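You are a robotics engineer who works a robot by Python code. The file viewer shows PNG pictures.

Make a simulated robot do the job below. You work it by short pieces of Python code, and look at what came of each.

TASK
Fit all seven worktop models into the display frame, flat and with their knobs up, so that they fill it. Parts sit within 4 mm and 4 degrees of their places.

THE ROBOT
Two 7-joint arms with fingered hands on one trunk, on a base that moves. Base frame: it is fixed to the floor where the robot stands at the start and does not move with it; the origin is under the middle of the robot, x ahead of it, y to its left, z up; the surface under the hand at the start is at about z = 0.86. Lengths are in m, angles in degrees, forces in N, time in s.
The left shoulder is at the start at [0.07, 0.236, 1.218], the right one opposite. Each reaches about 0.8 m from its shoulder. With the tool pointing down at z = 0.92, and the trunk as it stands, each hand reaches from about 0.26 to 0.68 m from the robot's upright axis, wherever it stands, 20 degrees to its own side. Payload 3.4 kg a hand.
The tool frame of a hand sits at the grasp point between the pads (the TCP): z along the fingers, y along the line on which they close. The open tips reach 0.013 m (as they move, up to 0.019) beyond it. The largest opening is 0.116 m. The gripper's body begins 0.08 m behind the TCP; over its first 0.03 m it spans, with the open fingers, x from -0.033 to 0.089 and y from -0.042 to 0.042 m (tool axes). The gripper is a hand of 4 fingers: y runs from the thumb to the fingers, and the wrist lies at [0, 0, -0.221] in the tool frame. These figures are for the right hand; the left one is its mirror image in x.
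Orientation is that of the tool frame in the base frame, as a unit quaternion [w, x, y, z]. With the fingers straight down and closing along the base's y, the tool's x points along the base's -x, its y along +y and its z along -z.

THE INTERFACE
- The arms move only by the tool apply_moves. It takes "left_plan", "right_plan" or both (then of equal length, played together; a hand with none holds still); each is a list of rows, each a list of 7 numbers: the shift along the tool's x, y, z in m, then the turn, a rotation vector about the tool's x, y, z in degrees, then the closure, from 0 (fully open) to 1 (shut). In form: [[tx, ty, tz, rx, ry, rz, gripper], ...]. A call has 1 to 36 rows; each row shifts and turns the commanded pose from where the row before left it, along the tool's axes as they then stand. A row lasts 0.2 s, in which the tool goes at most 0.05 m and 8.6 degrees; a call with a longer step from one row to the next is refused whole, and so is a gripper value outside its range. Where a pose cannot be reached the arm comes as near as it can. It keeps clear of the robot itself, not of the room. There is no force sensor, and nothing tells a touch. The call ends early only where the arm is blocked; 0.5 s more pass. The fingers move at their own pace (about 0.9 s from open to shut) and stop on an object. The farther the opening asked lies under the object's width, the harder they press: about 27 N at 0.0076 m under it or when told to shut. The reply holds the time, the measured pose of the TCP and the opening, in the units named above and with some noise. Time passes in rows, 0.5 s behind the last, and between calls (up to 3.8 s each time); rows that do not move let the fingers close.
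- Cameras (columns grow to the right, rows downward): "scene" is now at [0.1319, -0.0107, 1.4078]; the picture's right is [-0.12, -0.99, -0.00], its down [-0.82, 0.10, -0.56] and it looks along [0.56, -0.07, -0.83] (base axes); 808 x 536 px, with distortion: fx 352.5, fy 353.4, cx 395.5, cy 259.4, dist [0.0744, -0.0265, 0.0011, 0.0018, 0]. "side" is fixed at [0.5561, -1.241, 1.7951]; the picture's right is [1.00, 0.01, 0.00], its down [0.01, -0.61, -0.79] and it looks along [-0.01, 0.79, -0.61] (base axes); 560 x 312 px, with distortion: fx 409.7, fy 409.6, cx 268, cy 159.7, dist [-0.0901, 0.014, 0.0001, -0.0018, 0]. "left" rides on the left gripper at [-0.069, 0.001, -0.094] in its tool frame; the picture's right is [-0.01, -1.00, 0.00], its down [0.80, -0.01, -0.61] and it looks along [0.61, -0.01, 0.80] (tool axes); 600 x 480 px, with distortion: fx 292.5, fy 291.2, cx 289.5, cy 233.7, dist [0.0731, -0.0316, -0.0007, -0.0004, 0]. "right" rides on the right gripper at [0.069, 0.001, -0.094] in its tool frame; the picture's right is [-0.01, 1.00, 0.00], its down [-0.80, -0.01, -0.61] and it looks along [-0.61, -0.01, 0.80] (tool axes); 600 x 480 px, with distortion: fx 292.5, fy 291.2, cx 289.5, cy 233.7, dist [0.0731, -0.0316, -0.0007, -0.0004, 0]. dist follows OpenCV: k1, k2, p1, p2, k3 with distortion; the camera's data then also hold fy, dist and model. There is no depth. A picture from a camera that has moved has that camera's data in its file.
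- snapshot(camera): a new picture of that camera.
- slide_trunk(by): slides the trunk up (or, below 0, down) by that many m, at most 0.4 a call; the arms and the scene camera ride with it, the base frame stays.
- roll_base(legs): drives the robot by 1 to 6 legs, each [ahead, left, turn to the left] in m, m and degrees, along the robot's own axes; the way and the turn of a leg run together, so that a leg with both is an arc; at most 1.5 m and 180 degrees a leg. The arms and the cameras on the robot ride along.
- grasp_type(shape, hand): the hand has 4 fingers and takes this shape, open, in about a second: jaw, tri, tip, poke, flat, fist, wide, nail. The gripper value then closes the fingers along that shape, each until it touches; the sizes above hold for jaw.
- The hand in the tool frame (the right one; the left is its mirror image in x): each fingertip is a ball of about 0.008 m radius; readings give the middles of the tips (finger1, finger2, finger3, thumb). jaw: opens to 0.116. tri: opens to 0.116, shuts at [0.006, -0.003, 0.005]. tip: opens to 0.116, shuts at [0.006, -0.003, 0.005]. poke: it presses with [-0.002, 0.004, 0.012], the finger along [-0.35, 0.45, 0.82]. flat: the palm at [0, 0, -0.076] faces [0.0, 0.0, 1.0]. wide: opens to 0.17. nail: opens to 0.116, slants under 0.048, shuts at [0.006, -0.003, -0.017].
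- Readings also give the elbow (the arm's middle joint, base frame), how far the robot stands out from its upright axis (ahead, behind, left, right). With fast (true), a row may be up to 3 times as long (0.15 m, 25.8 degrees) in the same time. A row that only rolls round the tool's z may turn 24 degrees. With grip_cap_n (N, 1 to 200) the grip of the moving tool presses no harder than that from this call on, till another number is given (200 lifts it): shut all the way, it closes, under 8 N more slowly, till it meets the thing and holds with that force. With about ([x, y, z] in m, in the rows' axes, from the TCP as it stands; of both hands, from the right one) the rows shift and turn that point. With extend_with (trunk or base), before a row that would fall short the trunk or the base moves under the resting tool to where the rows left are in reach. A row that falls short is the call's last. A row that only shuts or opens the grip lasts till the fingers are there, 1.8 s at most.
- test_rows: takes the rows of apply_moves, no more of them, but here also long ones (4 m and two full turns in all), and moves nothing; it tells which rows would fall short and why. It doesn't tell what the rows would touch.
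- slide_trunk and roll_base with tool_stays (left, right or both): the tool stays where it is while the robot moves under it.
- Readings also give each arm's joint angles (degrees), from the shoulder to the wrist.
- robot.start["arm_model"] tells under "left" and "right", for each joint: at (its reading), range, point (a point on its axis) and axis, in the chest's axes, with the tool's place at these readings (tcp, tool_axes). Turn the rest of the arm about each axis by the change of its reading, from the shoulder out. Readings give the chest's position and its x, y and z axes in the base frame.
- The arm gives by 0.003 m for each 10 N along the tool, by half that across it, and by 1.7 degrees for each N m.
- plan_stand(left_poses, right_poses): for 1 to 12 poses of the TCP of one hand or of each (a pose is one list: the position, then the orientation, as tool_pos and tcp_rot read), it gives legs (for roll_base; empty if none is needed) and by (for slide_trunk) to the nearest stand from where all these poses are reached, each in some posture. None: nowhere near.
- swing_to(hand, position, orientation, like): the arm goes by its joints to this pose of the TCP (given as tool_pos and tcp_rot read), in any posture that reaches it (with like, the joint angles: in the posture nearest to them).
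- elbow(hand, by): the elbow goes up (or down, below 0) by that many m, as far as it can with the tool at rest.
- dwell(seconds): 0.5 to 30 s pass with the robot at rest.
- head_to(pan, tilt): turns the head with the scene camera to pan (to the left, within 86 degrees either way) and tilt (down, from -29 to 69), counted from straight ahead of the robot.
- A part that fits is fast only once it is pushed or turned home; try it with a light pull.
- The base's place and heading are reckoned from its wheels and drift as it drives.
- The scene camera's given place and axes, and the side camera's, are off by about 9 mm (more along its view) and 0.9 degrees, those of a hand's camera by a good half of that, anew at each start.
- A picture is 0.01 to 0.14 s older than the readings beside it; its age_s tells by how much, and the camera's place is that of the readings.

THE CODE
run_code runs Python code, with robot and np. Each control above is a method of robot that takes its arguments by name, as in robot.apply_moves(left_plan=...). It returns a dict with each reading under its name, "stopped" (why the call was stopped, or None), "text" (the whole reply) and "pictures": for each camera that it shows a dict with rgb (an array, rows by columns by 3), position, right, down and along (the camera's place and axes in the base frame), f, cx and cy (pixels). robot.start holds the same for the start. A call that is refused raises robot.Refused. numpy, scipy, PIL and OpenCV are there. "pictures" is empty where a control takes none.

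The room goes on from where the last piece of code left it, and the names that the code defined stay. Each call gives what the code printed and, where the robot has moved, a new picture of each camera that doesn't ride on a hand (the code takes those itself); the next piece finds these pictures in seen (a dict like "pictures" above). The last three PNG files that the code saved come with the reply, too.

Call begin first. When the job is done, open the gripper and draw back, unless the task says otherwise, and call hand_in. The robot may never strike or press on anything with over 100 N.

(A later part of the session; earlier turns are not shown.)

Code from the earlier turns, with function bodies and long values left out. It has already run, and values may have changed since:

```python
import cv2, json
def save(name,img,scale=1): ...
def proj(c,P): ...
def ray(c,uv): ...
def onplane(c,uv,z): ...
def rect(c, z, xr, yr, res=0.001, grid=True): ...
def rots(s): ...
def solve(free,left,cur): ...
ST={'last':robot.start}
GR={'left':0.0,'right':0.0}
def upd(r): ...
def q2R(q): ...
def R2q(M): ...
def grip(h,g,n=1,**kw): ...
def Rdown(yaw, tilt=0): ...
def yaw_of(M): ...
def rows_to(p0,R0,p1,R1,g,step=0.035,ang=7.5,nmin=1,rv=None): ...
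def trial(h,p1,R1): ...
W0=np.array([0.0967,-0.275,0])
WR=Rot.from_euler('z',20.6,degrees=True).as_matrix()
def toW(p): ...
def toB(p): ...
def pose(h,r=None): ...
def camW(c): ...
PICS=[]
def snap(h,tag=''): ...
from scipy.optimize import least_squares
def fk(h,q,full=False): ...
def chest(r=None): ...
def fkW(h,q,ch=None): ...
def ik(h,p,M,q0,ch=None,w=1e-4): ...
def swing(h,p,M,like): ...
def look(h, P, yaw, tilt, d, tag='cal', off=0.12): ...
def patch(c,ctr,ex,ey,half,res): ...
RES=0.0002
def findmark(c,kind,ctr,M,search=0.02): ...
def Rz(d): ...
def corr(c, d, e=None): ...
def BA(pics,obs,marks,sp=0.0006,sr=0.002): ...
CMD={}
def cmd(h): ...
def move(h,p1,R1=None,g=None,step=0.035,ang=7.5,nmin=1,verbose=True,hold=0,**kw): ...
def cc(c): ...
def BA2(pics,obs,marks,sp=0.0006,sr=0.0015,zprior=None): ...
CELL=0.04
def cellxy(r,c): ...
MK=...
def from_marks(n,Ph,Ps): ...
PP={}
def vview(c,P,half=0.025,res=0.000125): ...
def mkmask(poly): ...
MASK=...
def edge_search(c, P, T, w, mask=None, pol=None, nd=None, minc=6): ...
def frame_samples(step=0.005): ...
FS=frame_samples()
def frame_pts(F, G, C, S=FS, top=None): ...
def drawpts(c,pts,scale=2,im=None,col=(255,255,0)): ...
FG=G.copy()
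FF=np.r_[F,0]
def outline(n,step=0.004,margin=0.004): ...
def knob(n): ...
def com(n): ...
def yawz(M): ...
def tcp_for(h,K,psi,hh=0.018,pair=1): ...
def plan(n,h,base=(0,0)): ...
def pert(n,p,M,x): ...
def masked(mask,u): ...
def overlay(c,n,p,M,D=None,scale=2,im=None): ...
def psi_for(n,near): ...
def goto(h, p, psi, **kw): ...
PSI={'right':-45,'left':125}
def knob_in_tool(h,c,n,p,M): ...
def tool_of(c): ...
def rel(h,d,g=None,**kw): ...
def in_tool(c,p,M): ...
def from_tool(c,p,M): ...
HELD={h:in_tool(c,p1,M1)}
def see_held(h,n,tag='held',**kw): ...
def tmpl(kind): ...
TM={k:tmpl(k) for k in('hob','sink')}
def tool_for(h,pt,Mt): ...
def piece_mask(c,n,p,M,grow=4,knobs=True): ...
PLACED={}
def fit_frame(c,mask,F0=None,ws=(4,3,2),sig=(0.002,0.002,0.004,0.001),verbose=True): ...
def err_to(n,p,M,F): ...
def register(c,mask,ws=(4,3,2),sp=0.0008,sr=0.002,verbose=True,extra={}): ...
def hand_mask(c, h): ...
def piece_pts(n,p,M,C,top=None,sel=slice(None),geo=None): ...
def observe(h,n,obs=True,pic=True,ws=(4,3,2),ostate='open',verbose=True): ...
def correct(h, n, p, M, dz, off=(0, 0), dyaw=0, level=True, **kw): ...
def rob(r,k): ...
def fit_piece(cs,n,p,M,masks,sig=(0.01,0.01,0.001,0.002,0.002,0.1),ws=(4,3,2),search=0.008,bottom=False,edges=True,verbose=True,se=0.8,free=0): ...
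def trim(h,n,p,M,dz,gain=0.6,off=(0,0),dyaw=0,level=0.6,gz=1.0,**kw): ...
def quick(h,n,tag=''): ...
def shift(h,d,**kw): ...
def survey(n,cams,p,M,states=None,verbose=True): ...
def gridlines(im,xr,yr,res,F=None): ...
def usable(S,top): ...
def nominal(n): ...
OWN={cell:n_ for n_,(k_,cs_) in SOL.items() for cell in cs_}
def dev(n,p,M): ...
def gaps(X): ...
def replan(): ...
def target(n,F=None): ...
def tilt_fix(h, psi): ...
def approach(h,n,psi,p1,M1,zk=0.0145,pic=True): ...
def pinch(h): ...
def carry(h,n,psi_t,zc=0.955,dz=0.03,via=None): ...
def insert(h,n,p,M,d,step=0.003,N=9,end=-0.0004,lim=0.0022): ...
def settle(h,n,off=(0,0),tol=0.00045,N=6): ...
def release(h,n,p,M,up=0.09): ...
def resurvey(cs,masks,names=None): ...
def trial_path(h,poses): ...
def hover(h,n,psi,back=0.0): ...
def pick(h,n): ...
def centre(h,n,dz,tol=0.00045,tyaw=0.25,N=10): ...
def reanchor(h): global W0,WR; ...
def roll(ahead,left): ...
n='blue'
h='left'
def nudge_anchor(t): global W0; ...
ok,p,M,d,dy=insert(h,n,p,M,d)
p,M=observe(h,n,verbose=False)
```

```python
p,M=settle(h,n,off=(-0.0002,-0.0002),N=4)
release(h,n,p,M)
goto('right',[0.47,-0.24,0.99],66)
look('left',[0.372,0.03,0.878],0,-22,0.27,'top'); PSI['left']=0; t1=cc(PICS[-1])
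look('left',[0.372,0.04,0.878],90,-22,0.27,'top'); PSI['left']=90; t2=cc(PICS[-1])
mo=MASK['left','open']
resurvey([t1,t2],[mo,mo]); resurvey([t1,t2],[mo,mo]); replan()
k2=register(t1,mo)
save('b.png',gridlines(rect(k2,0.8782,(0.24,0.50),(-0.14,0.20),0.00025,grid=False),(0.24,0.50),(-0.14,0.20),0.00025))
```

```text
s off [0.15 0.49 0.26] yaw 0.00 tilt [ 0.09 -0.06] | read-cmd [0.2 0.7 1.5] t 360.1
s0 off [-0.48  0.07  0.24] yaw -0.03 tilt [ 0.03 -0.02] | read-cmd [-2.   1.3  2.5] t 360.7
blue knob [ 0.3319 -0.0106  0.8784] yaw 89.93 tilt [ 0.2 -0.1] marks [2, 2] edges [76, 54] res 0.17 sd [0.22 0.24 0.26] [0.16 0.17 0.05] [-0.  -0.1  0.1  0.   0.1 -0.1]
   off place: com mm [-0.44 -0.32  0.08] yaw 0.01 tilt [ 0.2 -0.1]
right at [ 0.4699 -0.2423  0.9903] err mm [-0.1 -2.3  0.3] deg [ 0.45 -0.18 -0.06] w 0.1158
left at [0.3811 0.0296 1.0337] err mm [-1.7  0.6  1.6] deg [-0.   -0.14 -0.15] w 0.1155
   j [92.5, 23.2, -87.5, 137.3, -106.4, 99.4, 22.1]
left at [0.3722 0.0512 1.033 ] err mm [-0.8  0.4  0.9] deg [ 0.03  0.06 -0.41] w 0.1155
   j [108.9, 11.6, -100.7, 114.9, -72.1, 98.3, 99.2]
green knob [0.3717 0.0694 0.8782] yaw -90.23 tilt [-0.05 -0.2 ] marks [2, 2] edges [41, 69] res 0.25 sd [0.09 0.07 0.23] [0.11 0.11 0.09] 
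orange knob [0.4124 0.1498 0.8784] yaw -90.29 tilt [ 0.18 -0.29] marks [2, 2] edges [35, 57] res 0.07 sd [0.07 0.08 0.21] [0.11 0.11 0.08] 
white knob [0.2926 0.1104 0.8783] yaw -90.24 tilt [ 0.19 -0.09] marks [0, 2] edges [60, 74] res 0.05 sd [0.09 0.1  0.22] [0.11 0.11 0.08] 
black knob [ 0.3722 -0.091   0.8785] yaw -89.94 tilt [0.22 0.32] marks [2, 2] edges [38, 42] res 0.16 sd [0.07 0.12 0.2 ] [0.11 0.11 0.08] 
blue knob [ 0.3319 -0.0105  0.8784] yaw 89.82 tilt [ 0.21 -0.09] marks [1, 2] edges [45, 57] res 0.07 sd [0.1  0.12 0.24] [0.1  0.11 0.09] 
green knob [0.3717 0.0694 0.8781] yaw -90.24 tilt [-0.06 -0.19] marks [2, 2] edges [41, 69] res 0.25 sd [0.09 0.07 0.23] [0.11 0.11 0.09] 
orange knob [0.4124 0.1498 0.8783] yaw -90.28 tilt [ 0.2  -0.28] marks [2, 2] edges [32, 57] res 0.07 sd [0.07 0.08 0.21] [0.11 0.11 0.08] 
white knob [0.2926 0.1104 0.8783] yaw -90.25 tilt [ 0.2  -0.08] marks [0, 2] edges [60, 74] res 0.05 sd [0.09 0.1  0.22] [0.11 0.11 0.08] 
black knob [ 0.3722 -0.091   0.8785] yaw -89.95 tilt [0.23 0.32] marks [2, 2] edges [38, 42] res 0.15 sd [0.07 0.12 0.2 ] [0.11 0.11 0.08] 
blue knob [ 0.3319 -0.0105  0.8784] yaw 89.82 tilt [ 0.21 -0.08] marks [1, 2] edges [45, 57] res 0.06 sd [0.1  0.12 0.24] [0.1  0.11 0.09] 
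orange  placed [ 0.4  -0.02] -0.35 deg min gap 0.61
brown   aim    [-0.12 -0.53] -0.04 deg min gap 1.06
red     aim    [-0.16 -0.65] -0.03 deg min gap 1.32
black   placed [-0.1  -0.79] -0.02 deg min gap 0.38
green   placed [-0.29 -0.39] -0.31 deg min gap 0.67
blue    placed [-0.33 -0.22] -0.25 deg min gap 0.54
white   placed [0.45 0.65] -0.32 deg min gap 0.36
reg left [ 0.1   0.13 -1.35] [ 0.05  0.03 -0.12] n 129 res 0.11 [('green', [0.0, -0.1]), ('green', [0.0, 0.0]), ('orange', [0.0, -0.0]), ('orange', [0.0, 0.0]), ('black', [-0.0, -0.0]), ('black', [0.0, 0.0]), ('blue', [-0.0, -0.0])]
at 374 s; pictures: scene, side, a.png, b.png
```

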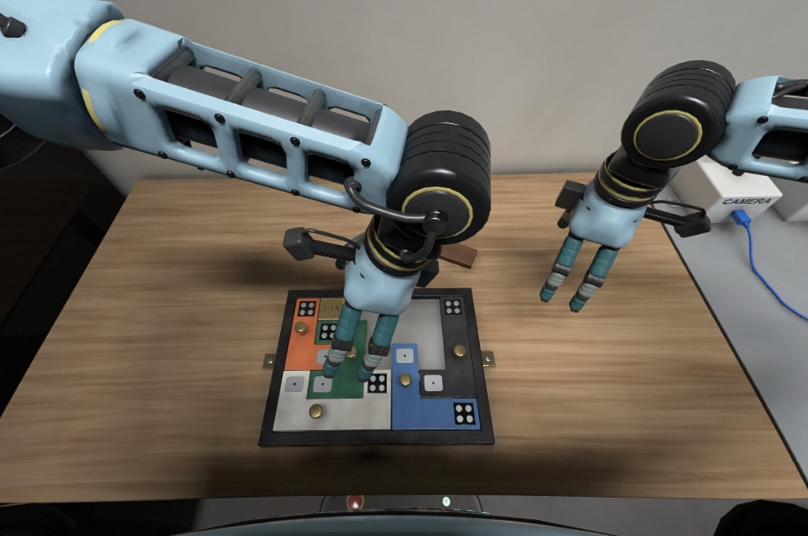

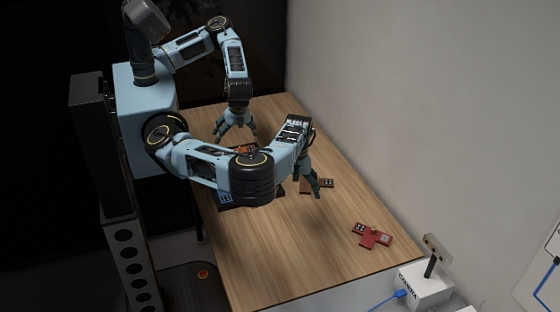

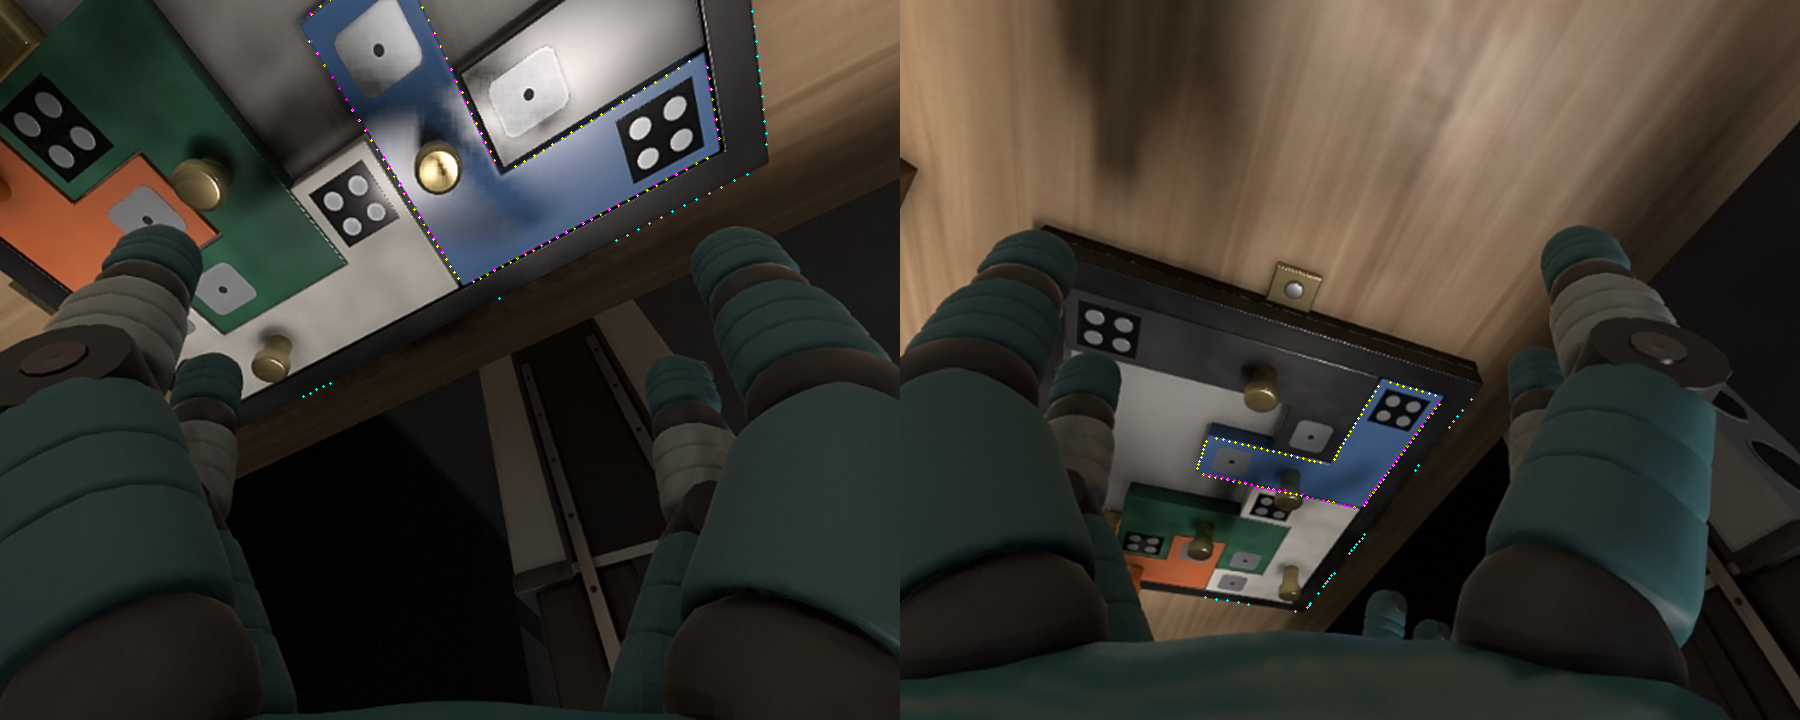

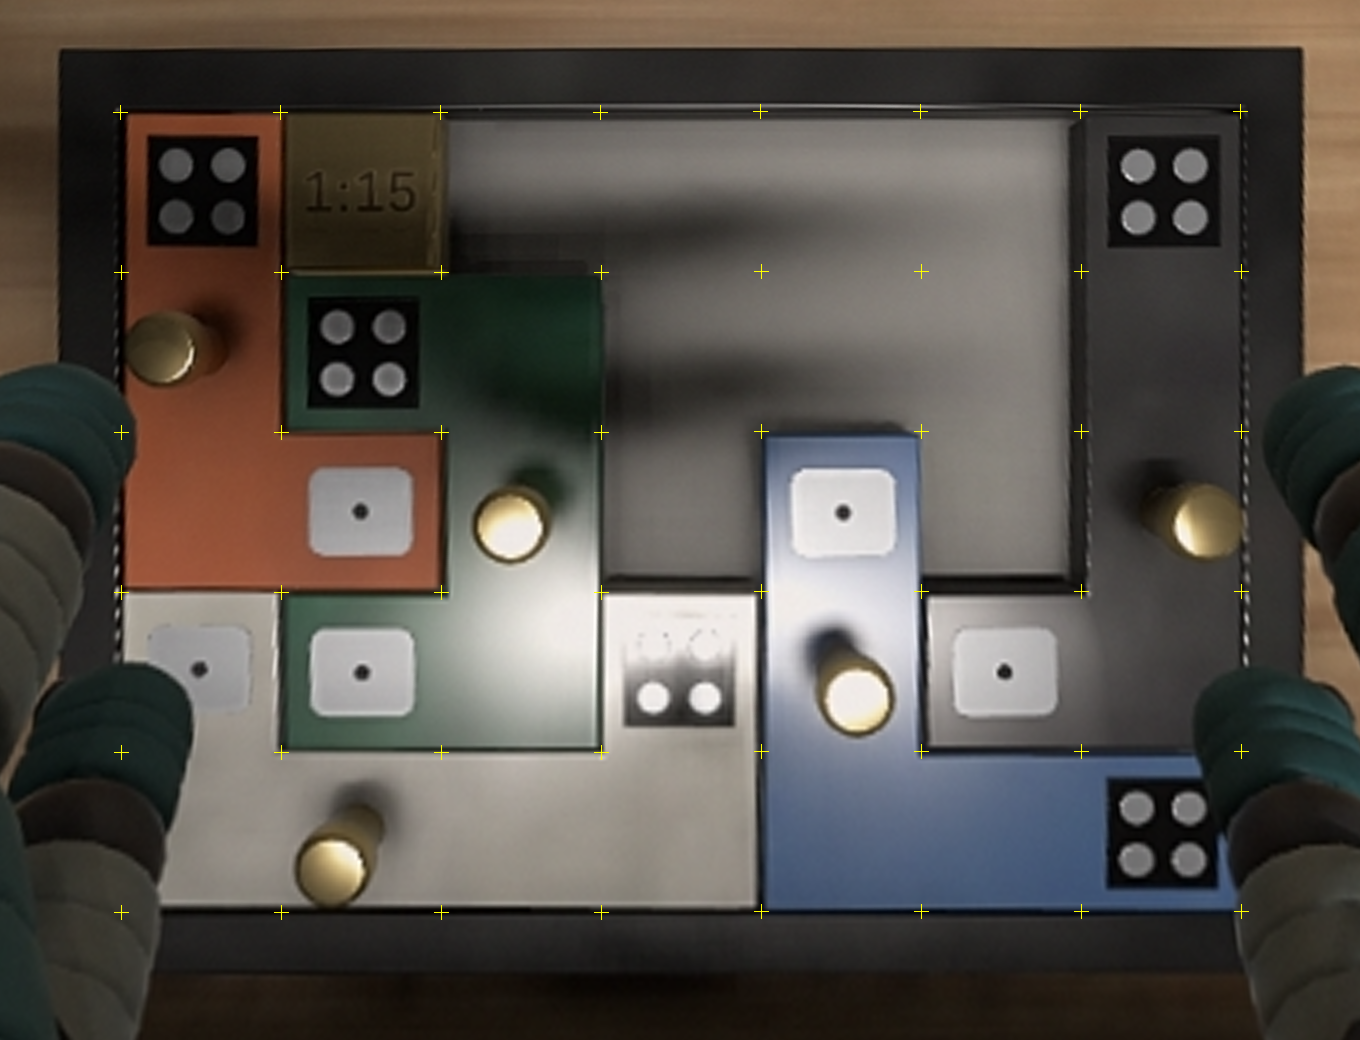

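```python
goto('left',[0.43,0.27,0.98],90)
n='brown';h='right'
psi=psi_for(n,66); K=PP[n][0]+PP[n][1]@knob(n); p,M=tcp_for(h,K,psi,0.0095)
pt,Mt=target(n); dl=(yawz(Mt)-yawz(PP[n][1])+180)%360-180; p2,M2=tcp_for(h,pt+Mt@knob(n),psi+dl,0.0095); print(psi,psi+dl,p,p2)
r=trial_path(h,[(p+[0,0,0.08],M),(p,M),(p+[0,0,0.07],M),([0.5,-0.04,0.96],Rdown(psi+dl/2)),(p2+[0,0,0.06],M2),(p2,M2)])
assert 'every row' in r['text']
p1,M1=hover(h,n,psi)
psi=psi_for(n,psi)
p1,M1=approach(h,n,psi,p1,M1); print(ST['last']['right_joint angles'])
```

```text
left at [0.4296 0.2696 0.9841] err mm [-0.4 -0.4  4.1] deg [-0.09 -0.07 -0.05] w 0.1155
65.6893532293482 -89.96840302940123 [ 0.62337441 -0.08628689  0.88469956] [0.41200634 0.01031849 0.8928    ]
9 every row is in reach
right at [ 0.622  -0.0843  0.9804] err mm [-1.3  2.   2.2] deg [ 0.15 -0.06  0.01] w 0.1158
brown knob [ 0.615  -0.1034  0.8699] yaw -24.27 tilt [-0.01  0.04] marks [2] edges [59] res 0.23 sd [0.07 0.09 0.23] [0.11 0.11 0.08] 
[100.5, 17.2, -110.1, 68.8, 105.7, -77.9, -107.3] moved mm [-0.5  0.2 -0.3]
right at [ 0.6245 -0.089   0.9144] err mm [ 0.3 -0.9  1.4] deg [ 0.15 -0.06 -0.04] w 0.0411
brown knob [ 0.6156 -0.1031  0.8702] yaw -24.33 tilt [-0.01  0.04] marks [0] edges [29] res 0.08 sd [0.14 0.2  0.23] [0.11 0.11 0.29] 
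  knob off [-2.4  2.1 30.1]
  knob off [-0.3  0.8  2.2]
  knob off [-0.1 -0.1  1. ]
  knob off [-0.  -0.1  1.1]
  knob off [0.3 0.2 1.1]
[90.2, 13.3, -114.5, 61.7, 102.1, -68.8, -109.4]
at 385 s; pictures: scene, side, b.png, a.png
```

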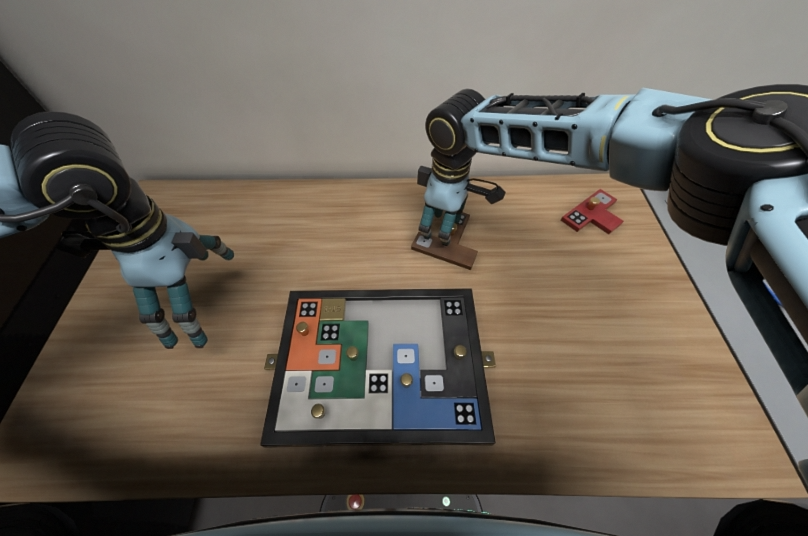

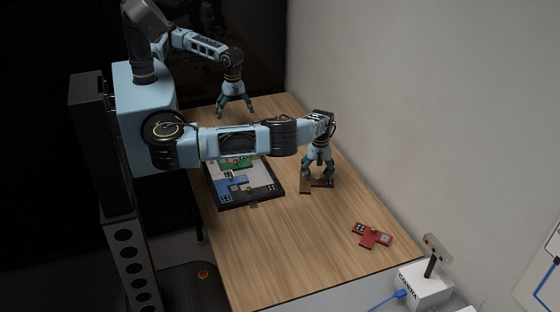

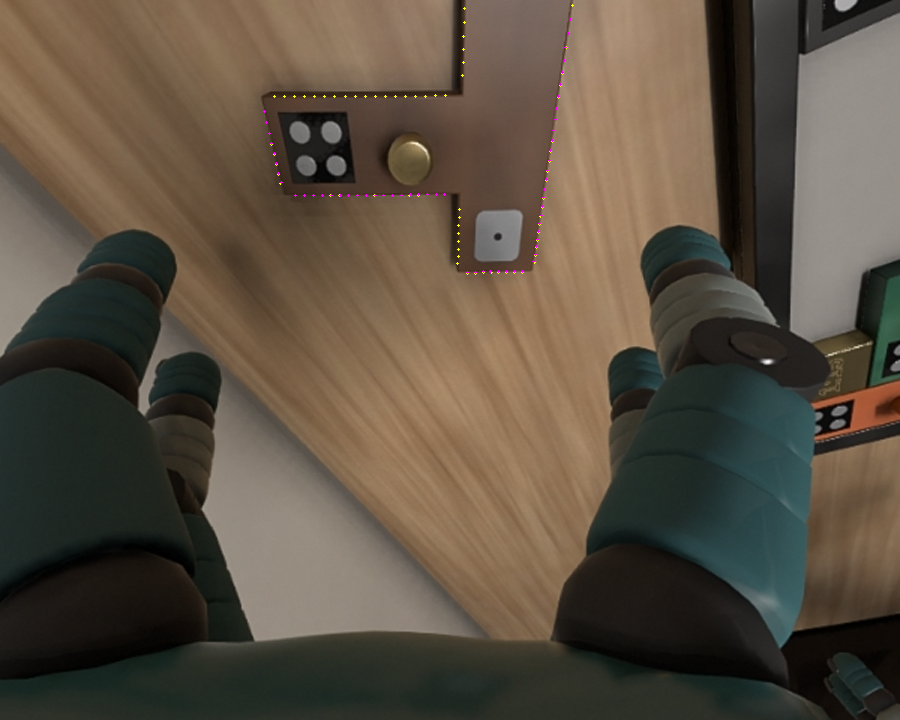

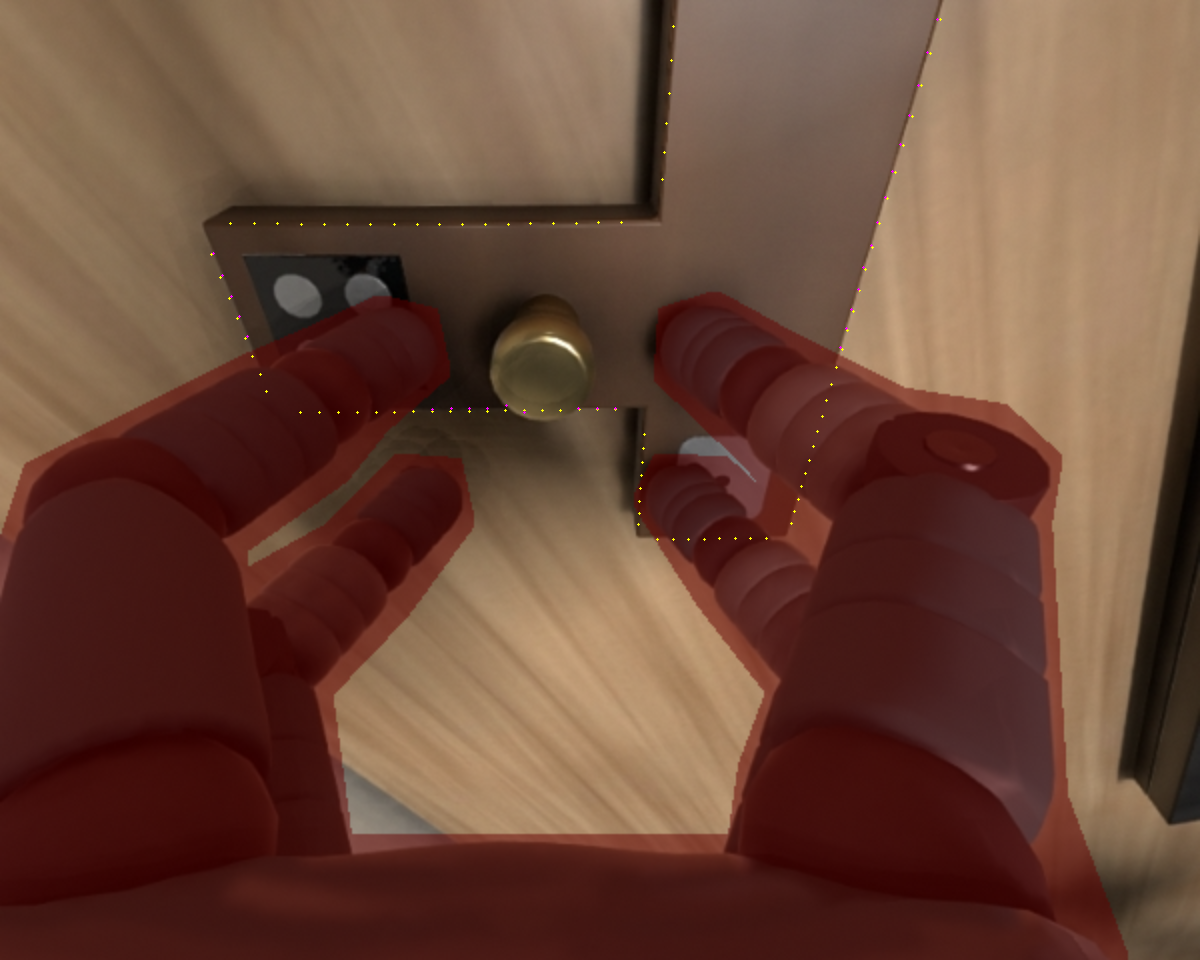

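```python
shift(h,[0,0,0.0015],hold=2)
c=cc(snap(h,'pre')); p1,M1,D=fit_piece([c],n,p1,M1,[MASK[h,'half']],sig=(0.005,0.005,0.001,0.002,0.002,0.05)); kt=knob_in_tool(h,c,n,p1,M1); print(kt); HELD[h]=in_tool(c,p1,M1)
assert abs(kt[0]-0.019)<0.0013 and abs(kt[1])<0.002 and kt[2]<0.017
pick(h,n)
```

```text
brown knob [ 0.615  -0.1031  0.87  ] yaw -24.32 tilt [ 0.03 -0.  ] marks [0] edges [29] res 0.07 sd [0.15 0.21 0.16] [0.11 0.11 0.25] 
[ 0.02028534 -0.00049976  0.01558424]
0.0152 [[0.0197, 0.0124, 0.0031], [-0.0193, 0.0081, 0.0012], [-0.0189, -0.0047, 0.0002], [0.0188, -0.0118, 0.0034]]
brown knob [ 0.6142 -0.1037  0.8699] yaw -24.42 tilt [0.27 0.02] marks [0] edges [27] res 0.05 sd [0.58 0.59 0.17] [0.37 1.3  0.36] 
   in tool: knob [0.0205 0.0003 0.0141] yaw -90.06 tilt [-0.3  -0.21]
brown knob [ 0.6163 -0.1043  0.8851] yaw -24.30 tilt [-0.32  0.31] marks [0] edges [25] res 0.06 sd [0.59 1.62 0.2 ] [0.77 1.61 0.38] 
   in tool: knob [0.0209 0.0005 0.0141] yaw -90.06 tilt [-0.34  0.26]
brown knob [ 0.6162 -0.1043  0.885 ] yaw -24.31 tilt [-0.35  0.26] marks [0] edges [25] res 0.03 sd [0.59 1.62 0.2 ] [0.77 1.61 0.37] 
   in tool: knob [0.021  0.0005 0.0141] yaw -90.04 tilt [-0.28  0.27]
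at 392 s; pictures: scene, side, a.png
```

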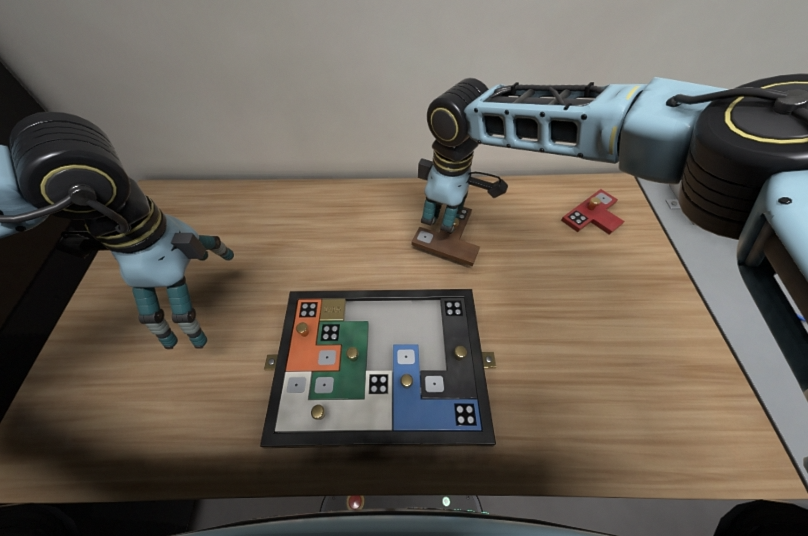

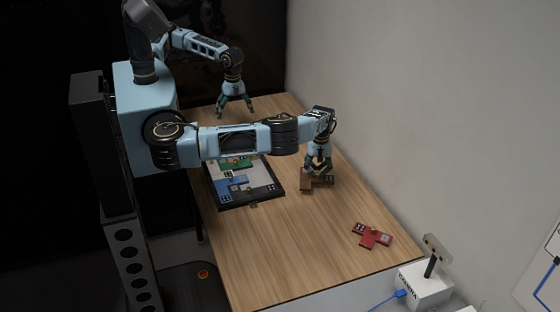

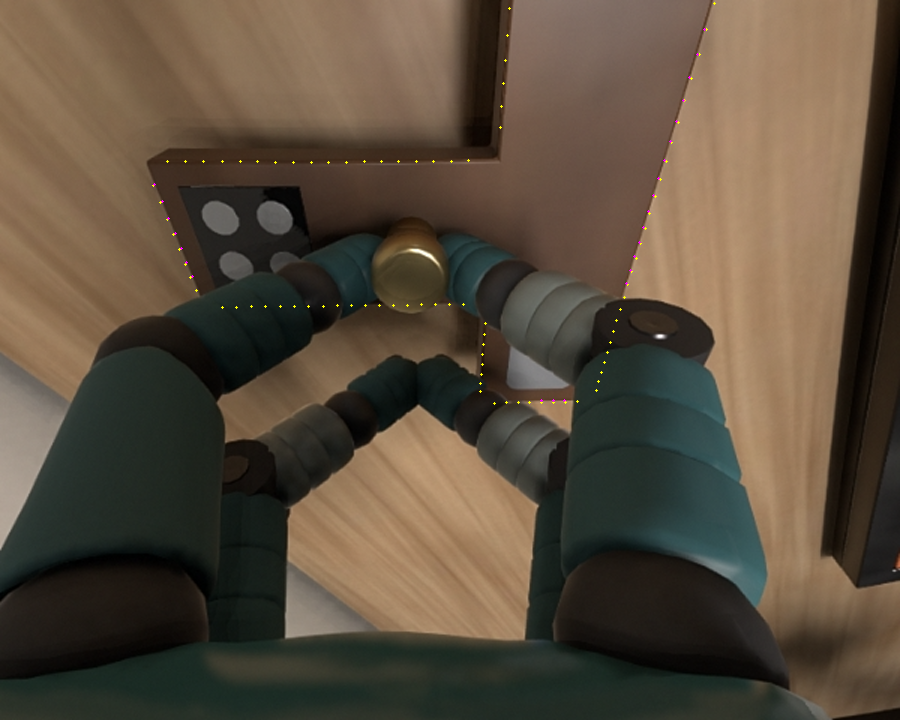

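```python
shift(h,[0,0,0.055],step=0.02); shift(h,[-0.05,0,0],step=0.025)
carry(h,n,-90,zc=0.96,dz=0.04,via=(0.50,-0.04))
goto('left',[0.41,0.205,0.965],90,hold=2); print(ST['last']['left_joint angles'])
p,M=observe(h,n,ws=(5,4,3,2))
```

```text
to [0.4114 0.0084 0.8925] -90.00538174041571
right at [0.4097 0.0063 0.9622] err mm [ 0.3 -1.5  2.2] deg [ 0.04 -0.25  0.21] w 0.0121
right at [0.4118 0.0101 0.9305] err mm [0.6 0.3 0.2] deg [0.09 0.14 0.25] w 0.0121
[114.3, 7.9, -122.3, 111.0, 105.5, -56.3, 91.3] [0.444, 0.263, 0.563, 0.317]
left at [0.4111 0.2038 0.9657] err mm [ 1.1 -1.2  0.7] deg [-0.09 -0.07 -0.05] w 0.1155
[101.7, 64.0, -108.3, 133.8, -91.9, 80.8, 69.1]
reg right [-0.2   0.01  0.21] [-0.01  0.03 -0.01] n 18 res 0.06 []
reg left [ 1.02  1.24 -0.61] [ 0.08 -0.08 -0.06] n 37 res 0.09 [('green', [-0.0, 0.0]), ('green', [-0.1, -0.1]), ('orange', [0.1, -0.0]), ('orange', [0.0, -0.1]), ('white', [0.2, -0.0]), ('blue', [-0.2, 0.2])]
brown knob [0.4124 0.0309 0.9164] yaw -179.84 tilt [-0.89 -0.24] marks [0, 1] edges [24, 36] res 0.09 sd [0.36 0.65 0.32] [0.64 0.48 0.3 ] [ 0.   0.   0.1 -0.  -0.  -0.1]
   in tool: knob [0.0209 0.0003 0.0142] yaw -90.01 tilt [-0.36 -0.99]
   off place: com mm [ 0.41  1.57 38.37] yaw 0.12 tilt [-0.89 -0.24]
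at 404 s; pictures: scene, side, a.png
```

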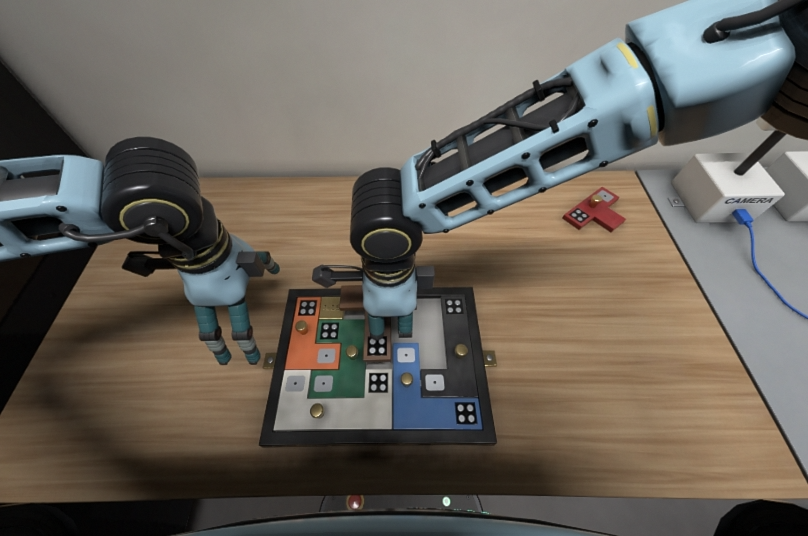

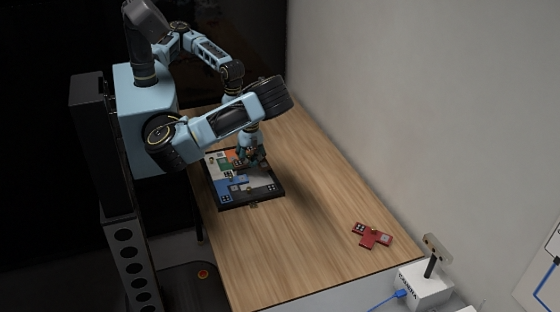

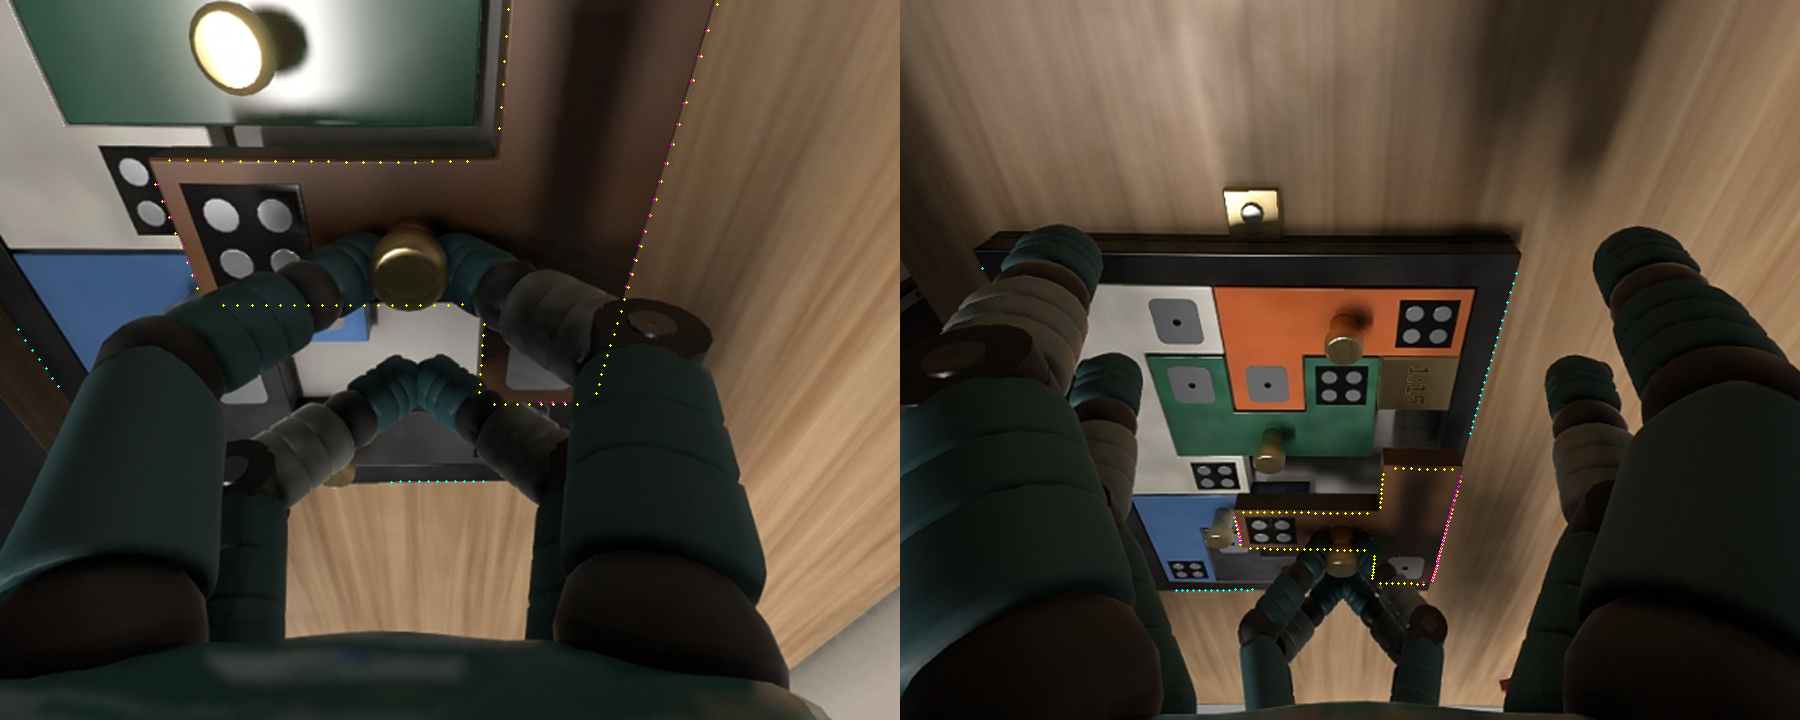

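```python
nb=int(0.006/RES); a_=np.arange(-nb,nb+1)*RES; A_,B_=np.meshgrid(a_,a_,indexing='ij')
TM['burner']=(cv2.GaussianBlur((np.hypot(A_,B_)<0.0042).astype(np.float32),(0,0),2),nb)
# burner spacing from a clean top view
offs=[]
for n_ in('orange','green','black'):
    p_,M_=PLACED[n_]; Q=p_+M_@cellxy(*MK[n_][0])
    for a in(-1,1):
        for b in(-1,1):
            uv,s,P=findmark(k2,'burner',Q+M_@np.array([a*0.0063,b*0.0063,0]),M_,0.003); offs.append((M_.T@(P-Q))[:2]*[a,b])
BO=np.mean(offs); print(BO,np.std(offs))
def marks_of(c,n,p,M,mask,search,thr=0.85):
    out=[]
    def free(Q,r): return not any(masked(mask,proj(c,Q+M@np.array([a*r,b*r,0]))) for a,b in((0,0),(1,1),(1,-1),(-1,1),(-1,-1)))
    H=cellxy(*MK[n][0]); S=cellxy(*MK[n][1]); got=False
    if free(p+M@H,0.011):
        uv,s,_=findmark(c,'hob',p+M@H,M,search)
        if uv is not None and s>thr: out.append((H,uv)); got=True
    if not got:
        for a in(-1,1):
            for b in(-1,1):
                Q=H+[a*BO,b*BO,0]
                if not free(p+M@Q,0.003): continue
                uv,s,_=findmark(c,'burner',p+M@Q,M,min(search,0.004))
                if uv is not None and s>0.93: out.append((Q,uv))
    if free(p+M@S,0.002):
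        uv,s,_=findmark(c,'sink',p+M@S,M,search)
        if uv is not None and s>thr: out.append((S,uv))
    return out
def fit_piece(cs,n,p,M,masks,sig=(0.01,0.01,0.001,0.002,0.002,0.1),ws=(4,3,2),search=0.008,bottom=False,edges=True,verbose=True,se=0.8,free=0):
    nv=len(cs); x=np.zeros(6+(3*nv if free else 0)); sig=np.r_[sig,[free]*(len(x)-6)]
    def cams(x): return [dict(c,position=c['position']+x[6+3*i:9+3*i]) for i,c in enumerate(cs)] if free else cs
    for it,w in enumerate((None,)+tuple(ws)):
        p1,M1=pert(n,p,M,x); D=[]
        for c,mask in zip(cams(x),masks):
            mk=marks_of(c,n,p1,M1,c.get('own',mask),search if it==0 else 0.003)
            if w is None or not edges: D.append((mk,None)); continue
            P,T,N,top=piece_pts(n,p1,M1,c['position']); q,nn,ok=edge_search(c,P,T,w,mask,nd=N,minc=4)
            if not bottom: ok&=top
            D.append((mk,(q[ok],nn[ok],top[ok],np.where(ok)[0])))
        def f(x):
            p1,M1=pert(n,p,M,x); out=[]
            for c,(mk,e) in zip(cams(x),D):
                for Q,uv in mk: r=proj(c,p1+M1@Q)-uv; out.append((r if it<2 else rob(r,0.6))/0.17)
                if e is not None and len(e[0]): out.append(rob(((proj(c,piece_pts(n,p1,M1,c['position'],e[2],e[3])[0])-e[0])*e[1]).sum(1),w*0.3)/se)
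            return np.concatenate(out+[x/sig])
        s=least_squares(f,x,x_scale=1e-3); x=s.x
    p1,M1=pert(n,p,M,x); sd=np.sqrt(np.diag(np.linalg.inv(s.jac.T@s.jac)))
    if verbose: print(n,'knob',(p1+M1@knob(n)).round(4),'yaw %.2f'%yawz(M1),'tilt',np.degrees(M1[:2,2]).round(2),'marks',[len(d[0]) for d in D],'edges',[0 if d[1] is None else len(d[1][0]) for d in D],'res %.2f'%np.median(np.abs(s.fun)),'sd',(sd[:3]*1e3).round(2),np.degrees(sd[3:6]).round(2),(x[6:]*1e3).round(1) if free else '')
    return p1,M1,D
def register(c,mask,ws=(4,3,2),sp=0.0009,sr=0.002,verbose=True):
    e=np.zeros(6); Z=np.zeros(6); m0=mask; filled={(0,1)}|{cell for cell,a in OWN.items() if a in PLACED}
    for n_,(p_,M_) in PLACED.items(): mask=mask|piece_mask(c,n_,p_,M_,2)
    for w in ws:
        k=corr(c,Z,e)
        P,T,N,top=frame_pts(FF,FG,k['position']); q,nn,ok=edge_search(k,P,T,w,mask,pol=np.ones(len(P)),nd=N,minc=4)
        ok&=usable(FS,top); P=[P[ok]]; q=[q[ok]]; nn=[nn[ok]]; mk=[]
        for n_,(p_,M_) in PLACED.items():
            mk+=[(p_+M_@Q,uv,n_) for Q,uv in marks_of(k,n_,p_,M_,m0,0.004,0.87)]
            Pp,T,N,top=piece_pts(n_,p_,M_,k['position']); o=Pp+N*0.01
            cell=zip(np.round(2-(o[:,0]-FF[0])/CELL).astype(int),np.round(3-(o[:,1]-FF[1])/CELL).astype(int))
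            opn=np.array([(a,b) in OWN and (a,b) not in filled for a,b in cell])
            q2,n2,ok2=edge_search(k,Pp,T,w,m0,nd=N,minc=5); ok2&=top&opn
            P.append(Pp[ok2]); q.append(q2[ok2]); nn.append(n2[ok2])
        P=np.vstack(P); q=np.vstack(q); nn=np.vstack(nn)
        def f(x):
            k=corr(c,Z,x); kk=w*0.3; out=[x[:3]/sp,x[3:]/sr]
            if len(P): out.append(rob(((proj(k,P)-q)*nn).sum(1),kk))
            for Q,uv,_ in mk: out.append(rob(proj(k,Q)-uv,kk)/0.3)
            return np.concatenate(out)
        s=least_squares(f,e,x_scale=1e-3); e=s.x
    k=corr(c,Z,e); k['fq']=np.vstack([q]+[m[1][None] for m in mk]); k['own']=MASK[c['cam'],'held' if GR[c['cam']]>0.9 else 'open' if GR[c['cam']]<0.1 else 'half']
    if verbose: print('reg',c['cam'],(e[:3]*1e3).round(2),np.degrees(e[3:]).round(2),'n',len(P),'marks',len(mk),'res %.2f'%np.median(np.abs(s.fun)))
    return k
p,M=observe(h,n,pic=False)
correct(h,n,p,M,0.022,step=0.008,hold=2)
p,M,d,dy=centre(h,n,0.0145)
p,M=observe(h,n)
```

```text
0.006497266569077384 5.037000695586342e-05
reg right [0.17 0.16 0.44] [ 0.01  0.04 -0.01] n 47 marks 0 res 0.15
reg left [ 1.02  1.22 -0.68] [ 0.08 -0.08 -0.05] n 60 marks 9 res 0.09
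brown knob [0.4127 0.0313 0.9165] yaw -179.72 tilt [-0.79 -0.34] marks [2, 2] edges [25, 37] res 0.18 sd [0.29 0.35 0.3 ] [0.28 0.21 0.15] [-0.1  0.  -0.   0.1 -0.   0. ]
   in tool: knob [0.0212 0.0002 0.0142] yaw -90.14 tilt [-0.45 -0.9 ]
   off place: com mm [ 0.67  2.08 38.47] yaw 0.25 tilt [-0.79 -0.34]
right at [0.4122 0.0074 0.9143] err mm [ 1.6 -0.5  0.1] deg [ 0.36 -0.14  0.09] w 0.0121
c off [-0.37 -0.17 22.57] yaw -0.20 tilt [0.02 0.32] | read-cmd [ 1.6 -0.5  0.1] t 404.8
c0 off [-0.37  0.15 14.61] yaw -0.05 tilt [-0.1   0.31] | read-cmd [ 0.9 -0.8 -0.1] t 405.7
reg right [-0.01  0.36 -0.57] [0.06 0.08 0.02] n 38 marks 2 res 0.16
reg left [ 1.07  1.11 -0.68] [ 0.06 -0.09 -0.04] n 71 marks 9 res 0.07
brown knob [0.4116 0.0295 0.8929] yaw 179.97 tilt [-0.1   0.31] marks [1, 1] edges [26, 39] res 0.10 sd [0.32 0.4  0.31] [0.29 0.36 0.18] [-0.   0.1  0.1  0.  -0.1 -0.1]
   in tool: knob [0.0215 0.0005 0.014 ] yaw -90.26 tilt [-0.01 -0.85]
   off place: com mm [-0.37  0.15 14.6 ] yaw -0.06 tilt [-0.1   0.31]
at 406 s; pictures: scene, side, a.png
```

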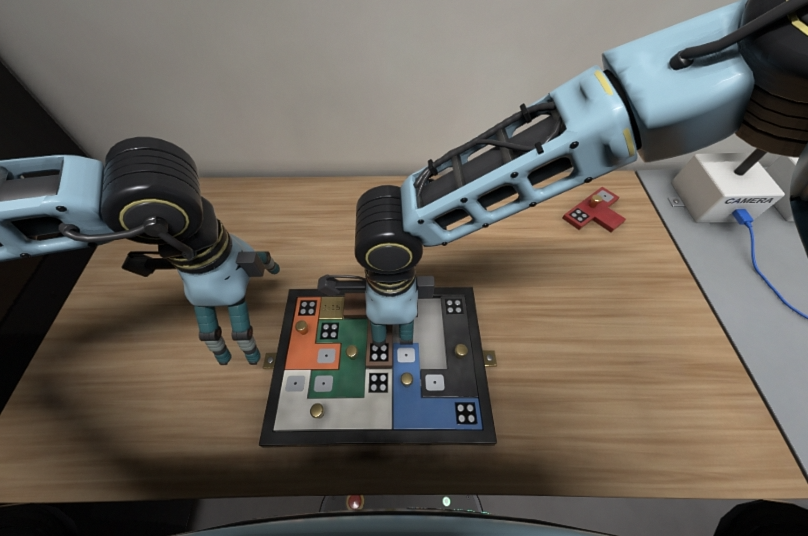

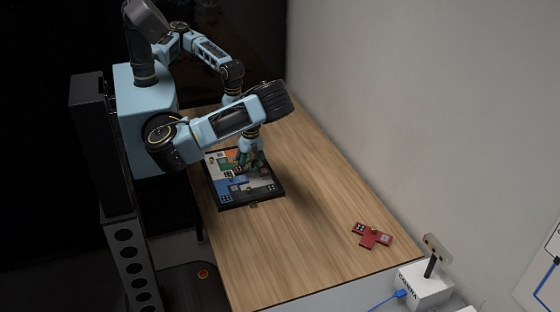

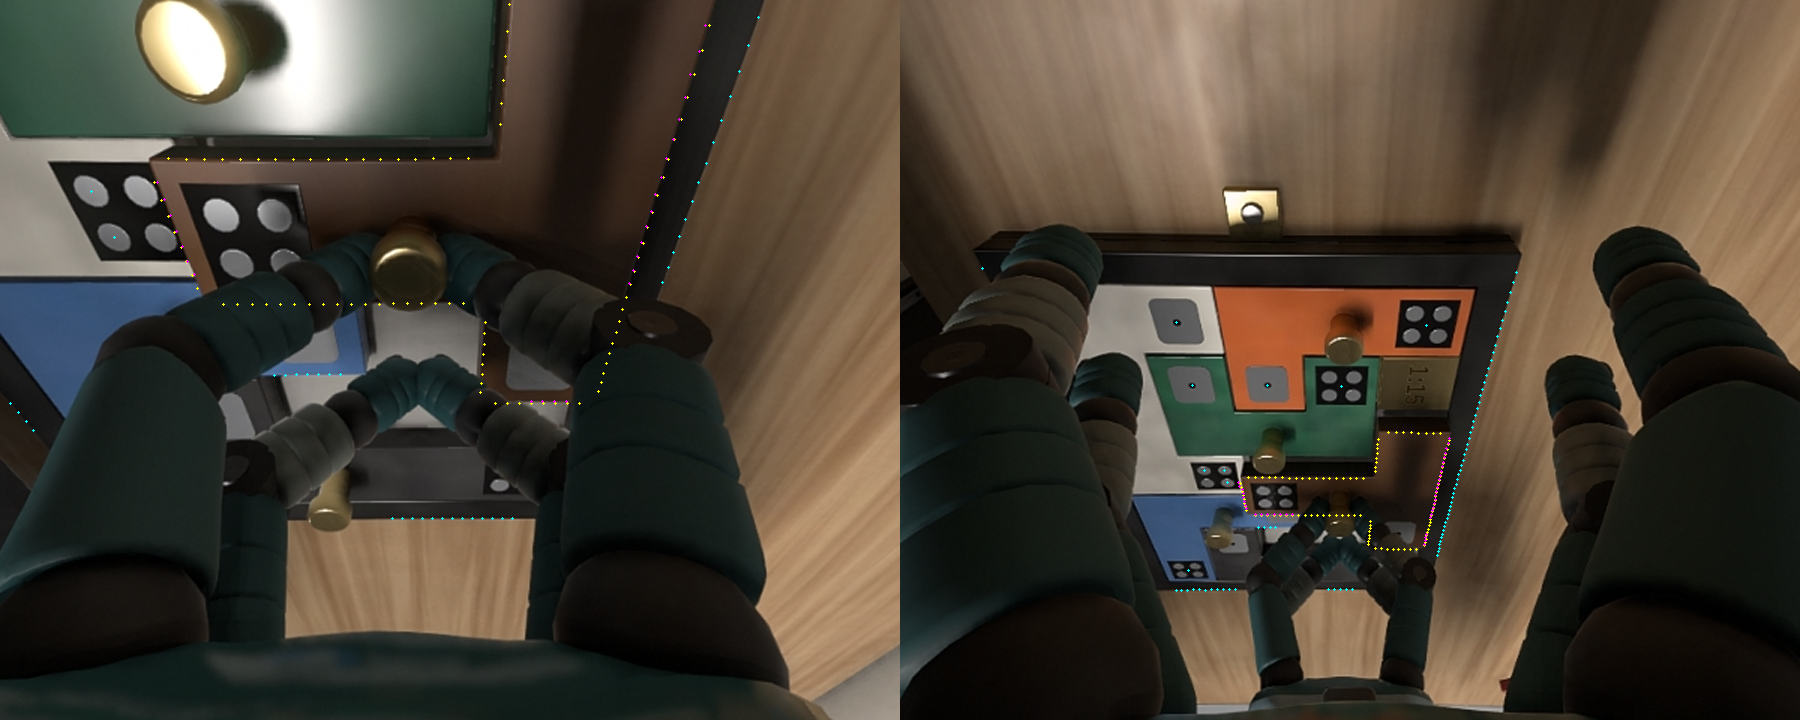

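```python
p,M,d,dy=quick(h,n)
ok,p,M,d,dy=insert(h,n,p,M,d); print(ok)
p,M=observe(h,n,verbose=False)
```

```text
off [-0.37  0.14 14.6 ] yaw -0.06 tilt [-0.1   0.31] | read-cmd [ 0.9 -0.8 -0.1] t 405.7
i0 off [ 0.11 -0.02 11.31] yaw -0.08 tilt [-0.12  0.34] | read-cmd [ 2.4 -0.8  0.1] t 406.3
      press -0.3 [0.0215 0.0005 0.014 ]
i1 off [-0.2  -0.27  8.67] yaw 0.03 tilt [-0.52  0.05] | read-cmd [ 1.2  0.7 -0.1] t 406.8
      press 0.1 [0.0212 0.0003 0.014 ]
i2 off [-0.17 -0.21  5.86] yaw 0.04 tilt [-0.48  0.05] | read-cmd [0.2 0.4 1. ] t 407.4
      press 0.3 [0.0213 0.0002 0.014 ]
i3 off [-0.43  0.34  4.29] yaw 0.46 tilt [-1.16 -0.59] | read-cmd [-0.5 -1.5  0.2] t 408.1
      press 1.7 [0.0218 0.0005 0.013 ]
i4 off [-0.58  0.78  0.68] yaw -0.01 tilt [-0.78 -0.16] | read-cmd [-0.4  0.5  1.3] t 408.7
      press 1.1 [0.0216 0.0003 0.0137]
i5 off [-0.62  0.91  0.72] yaw 0.09 tilt [-0.88 -0.2 ] | read-cmd [-0.6  0.9  2.3] t 409.2
      press 2.2 [0.0216 0.0003 0.0137]
i6 off [-0.46  1.05  0.93] yaw 0.29 tilt [-1.21 -0.32] | read-cmd [-0.7  1.2  3.3] t 409.6
      press 3.5 [0.0217 0.0002 0.0135]
BLOCKED
False
   off place: com mm [-0.47  1.1   0.96] yaw 0.34 tilt [-1.25 -0.28]
at 410 s; pictures: scene, side, a.png
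```

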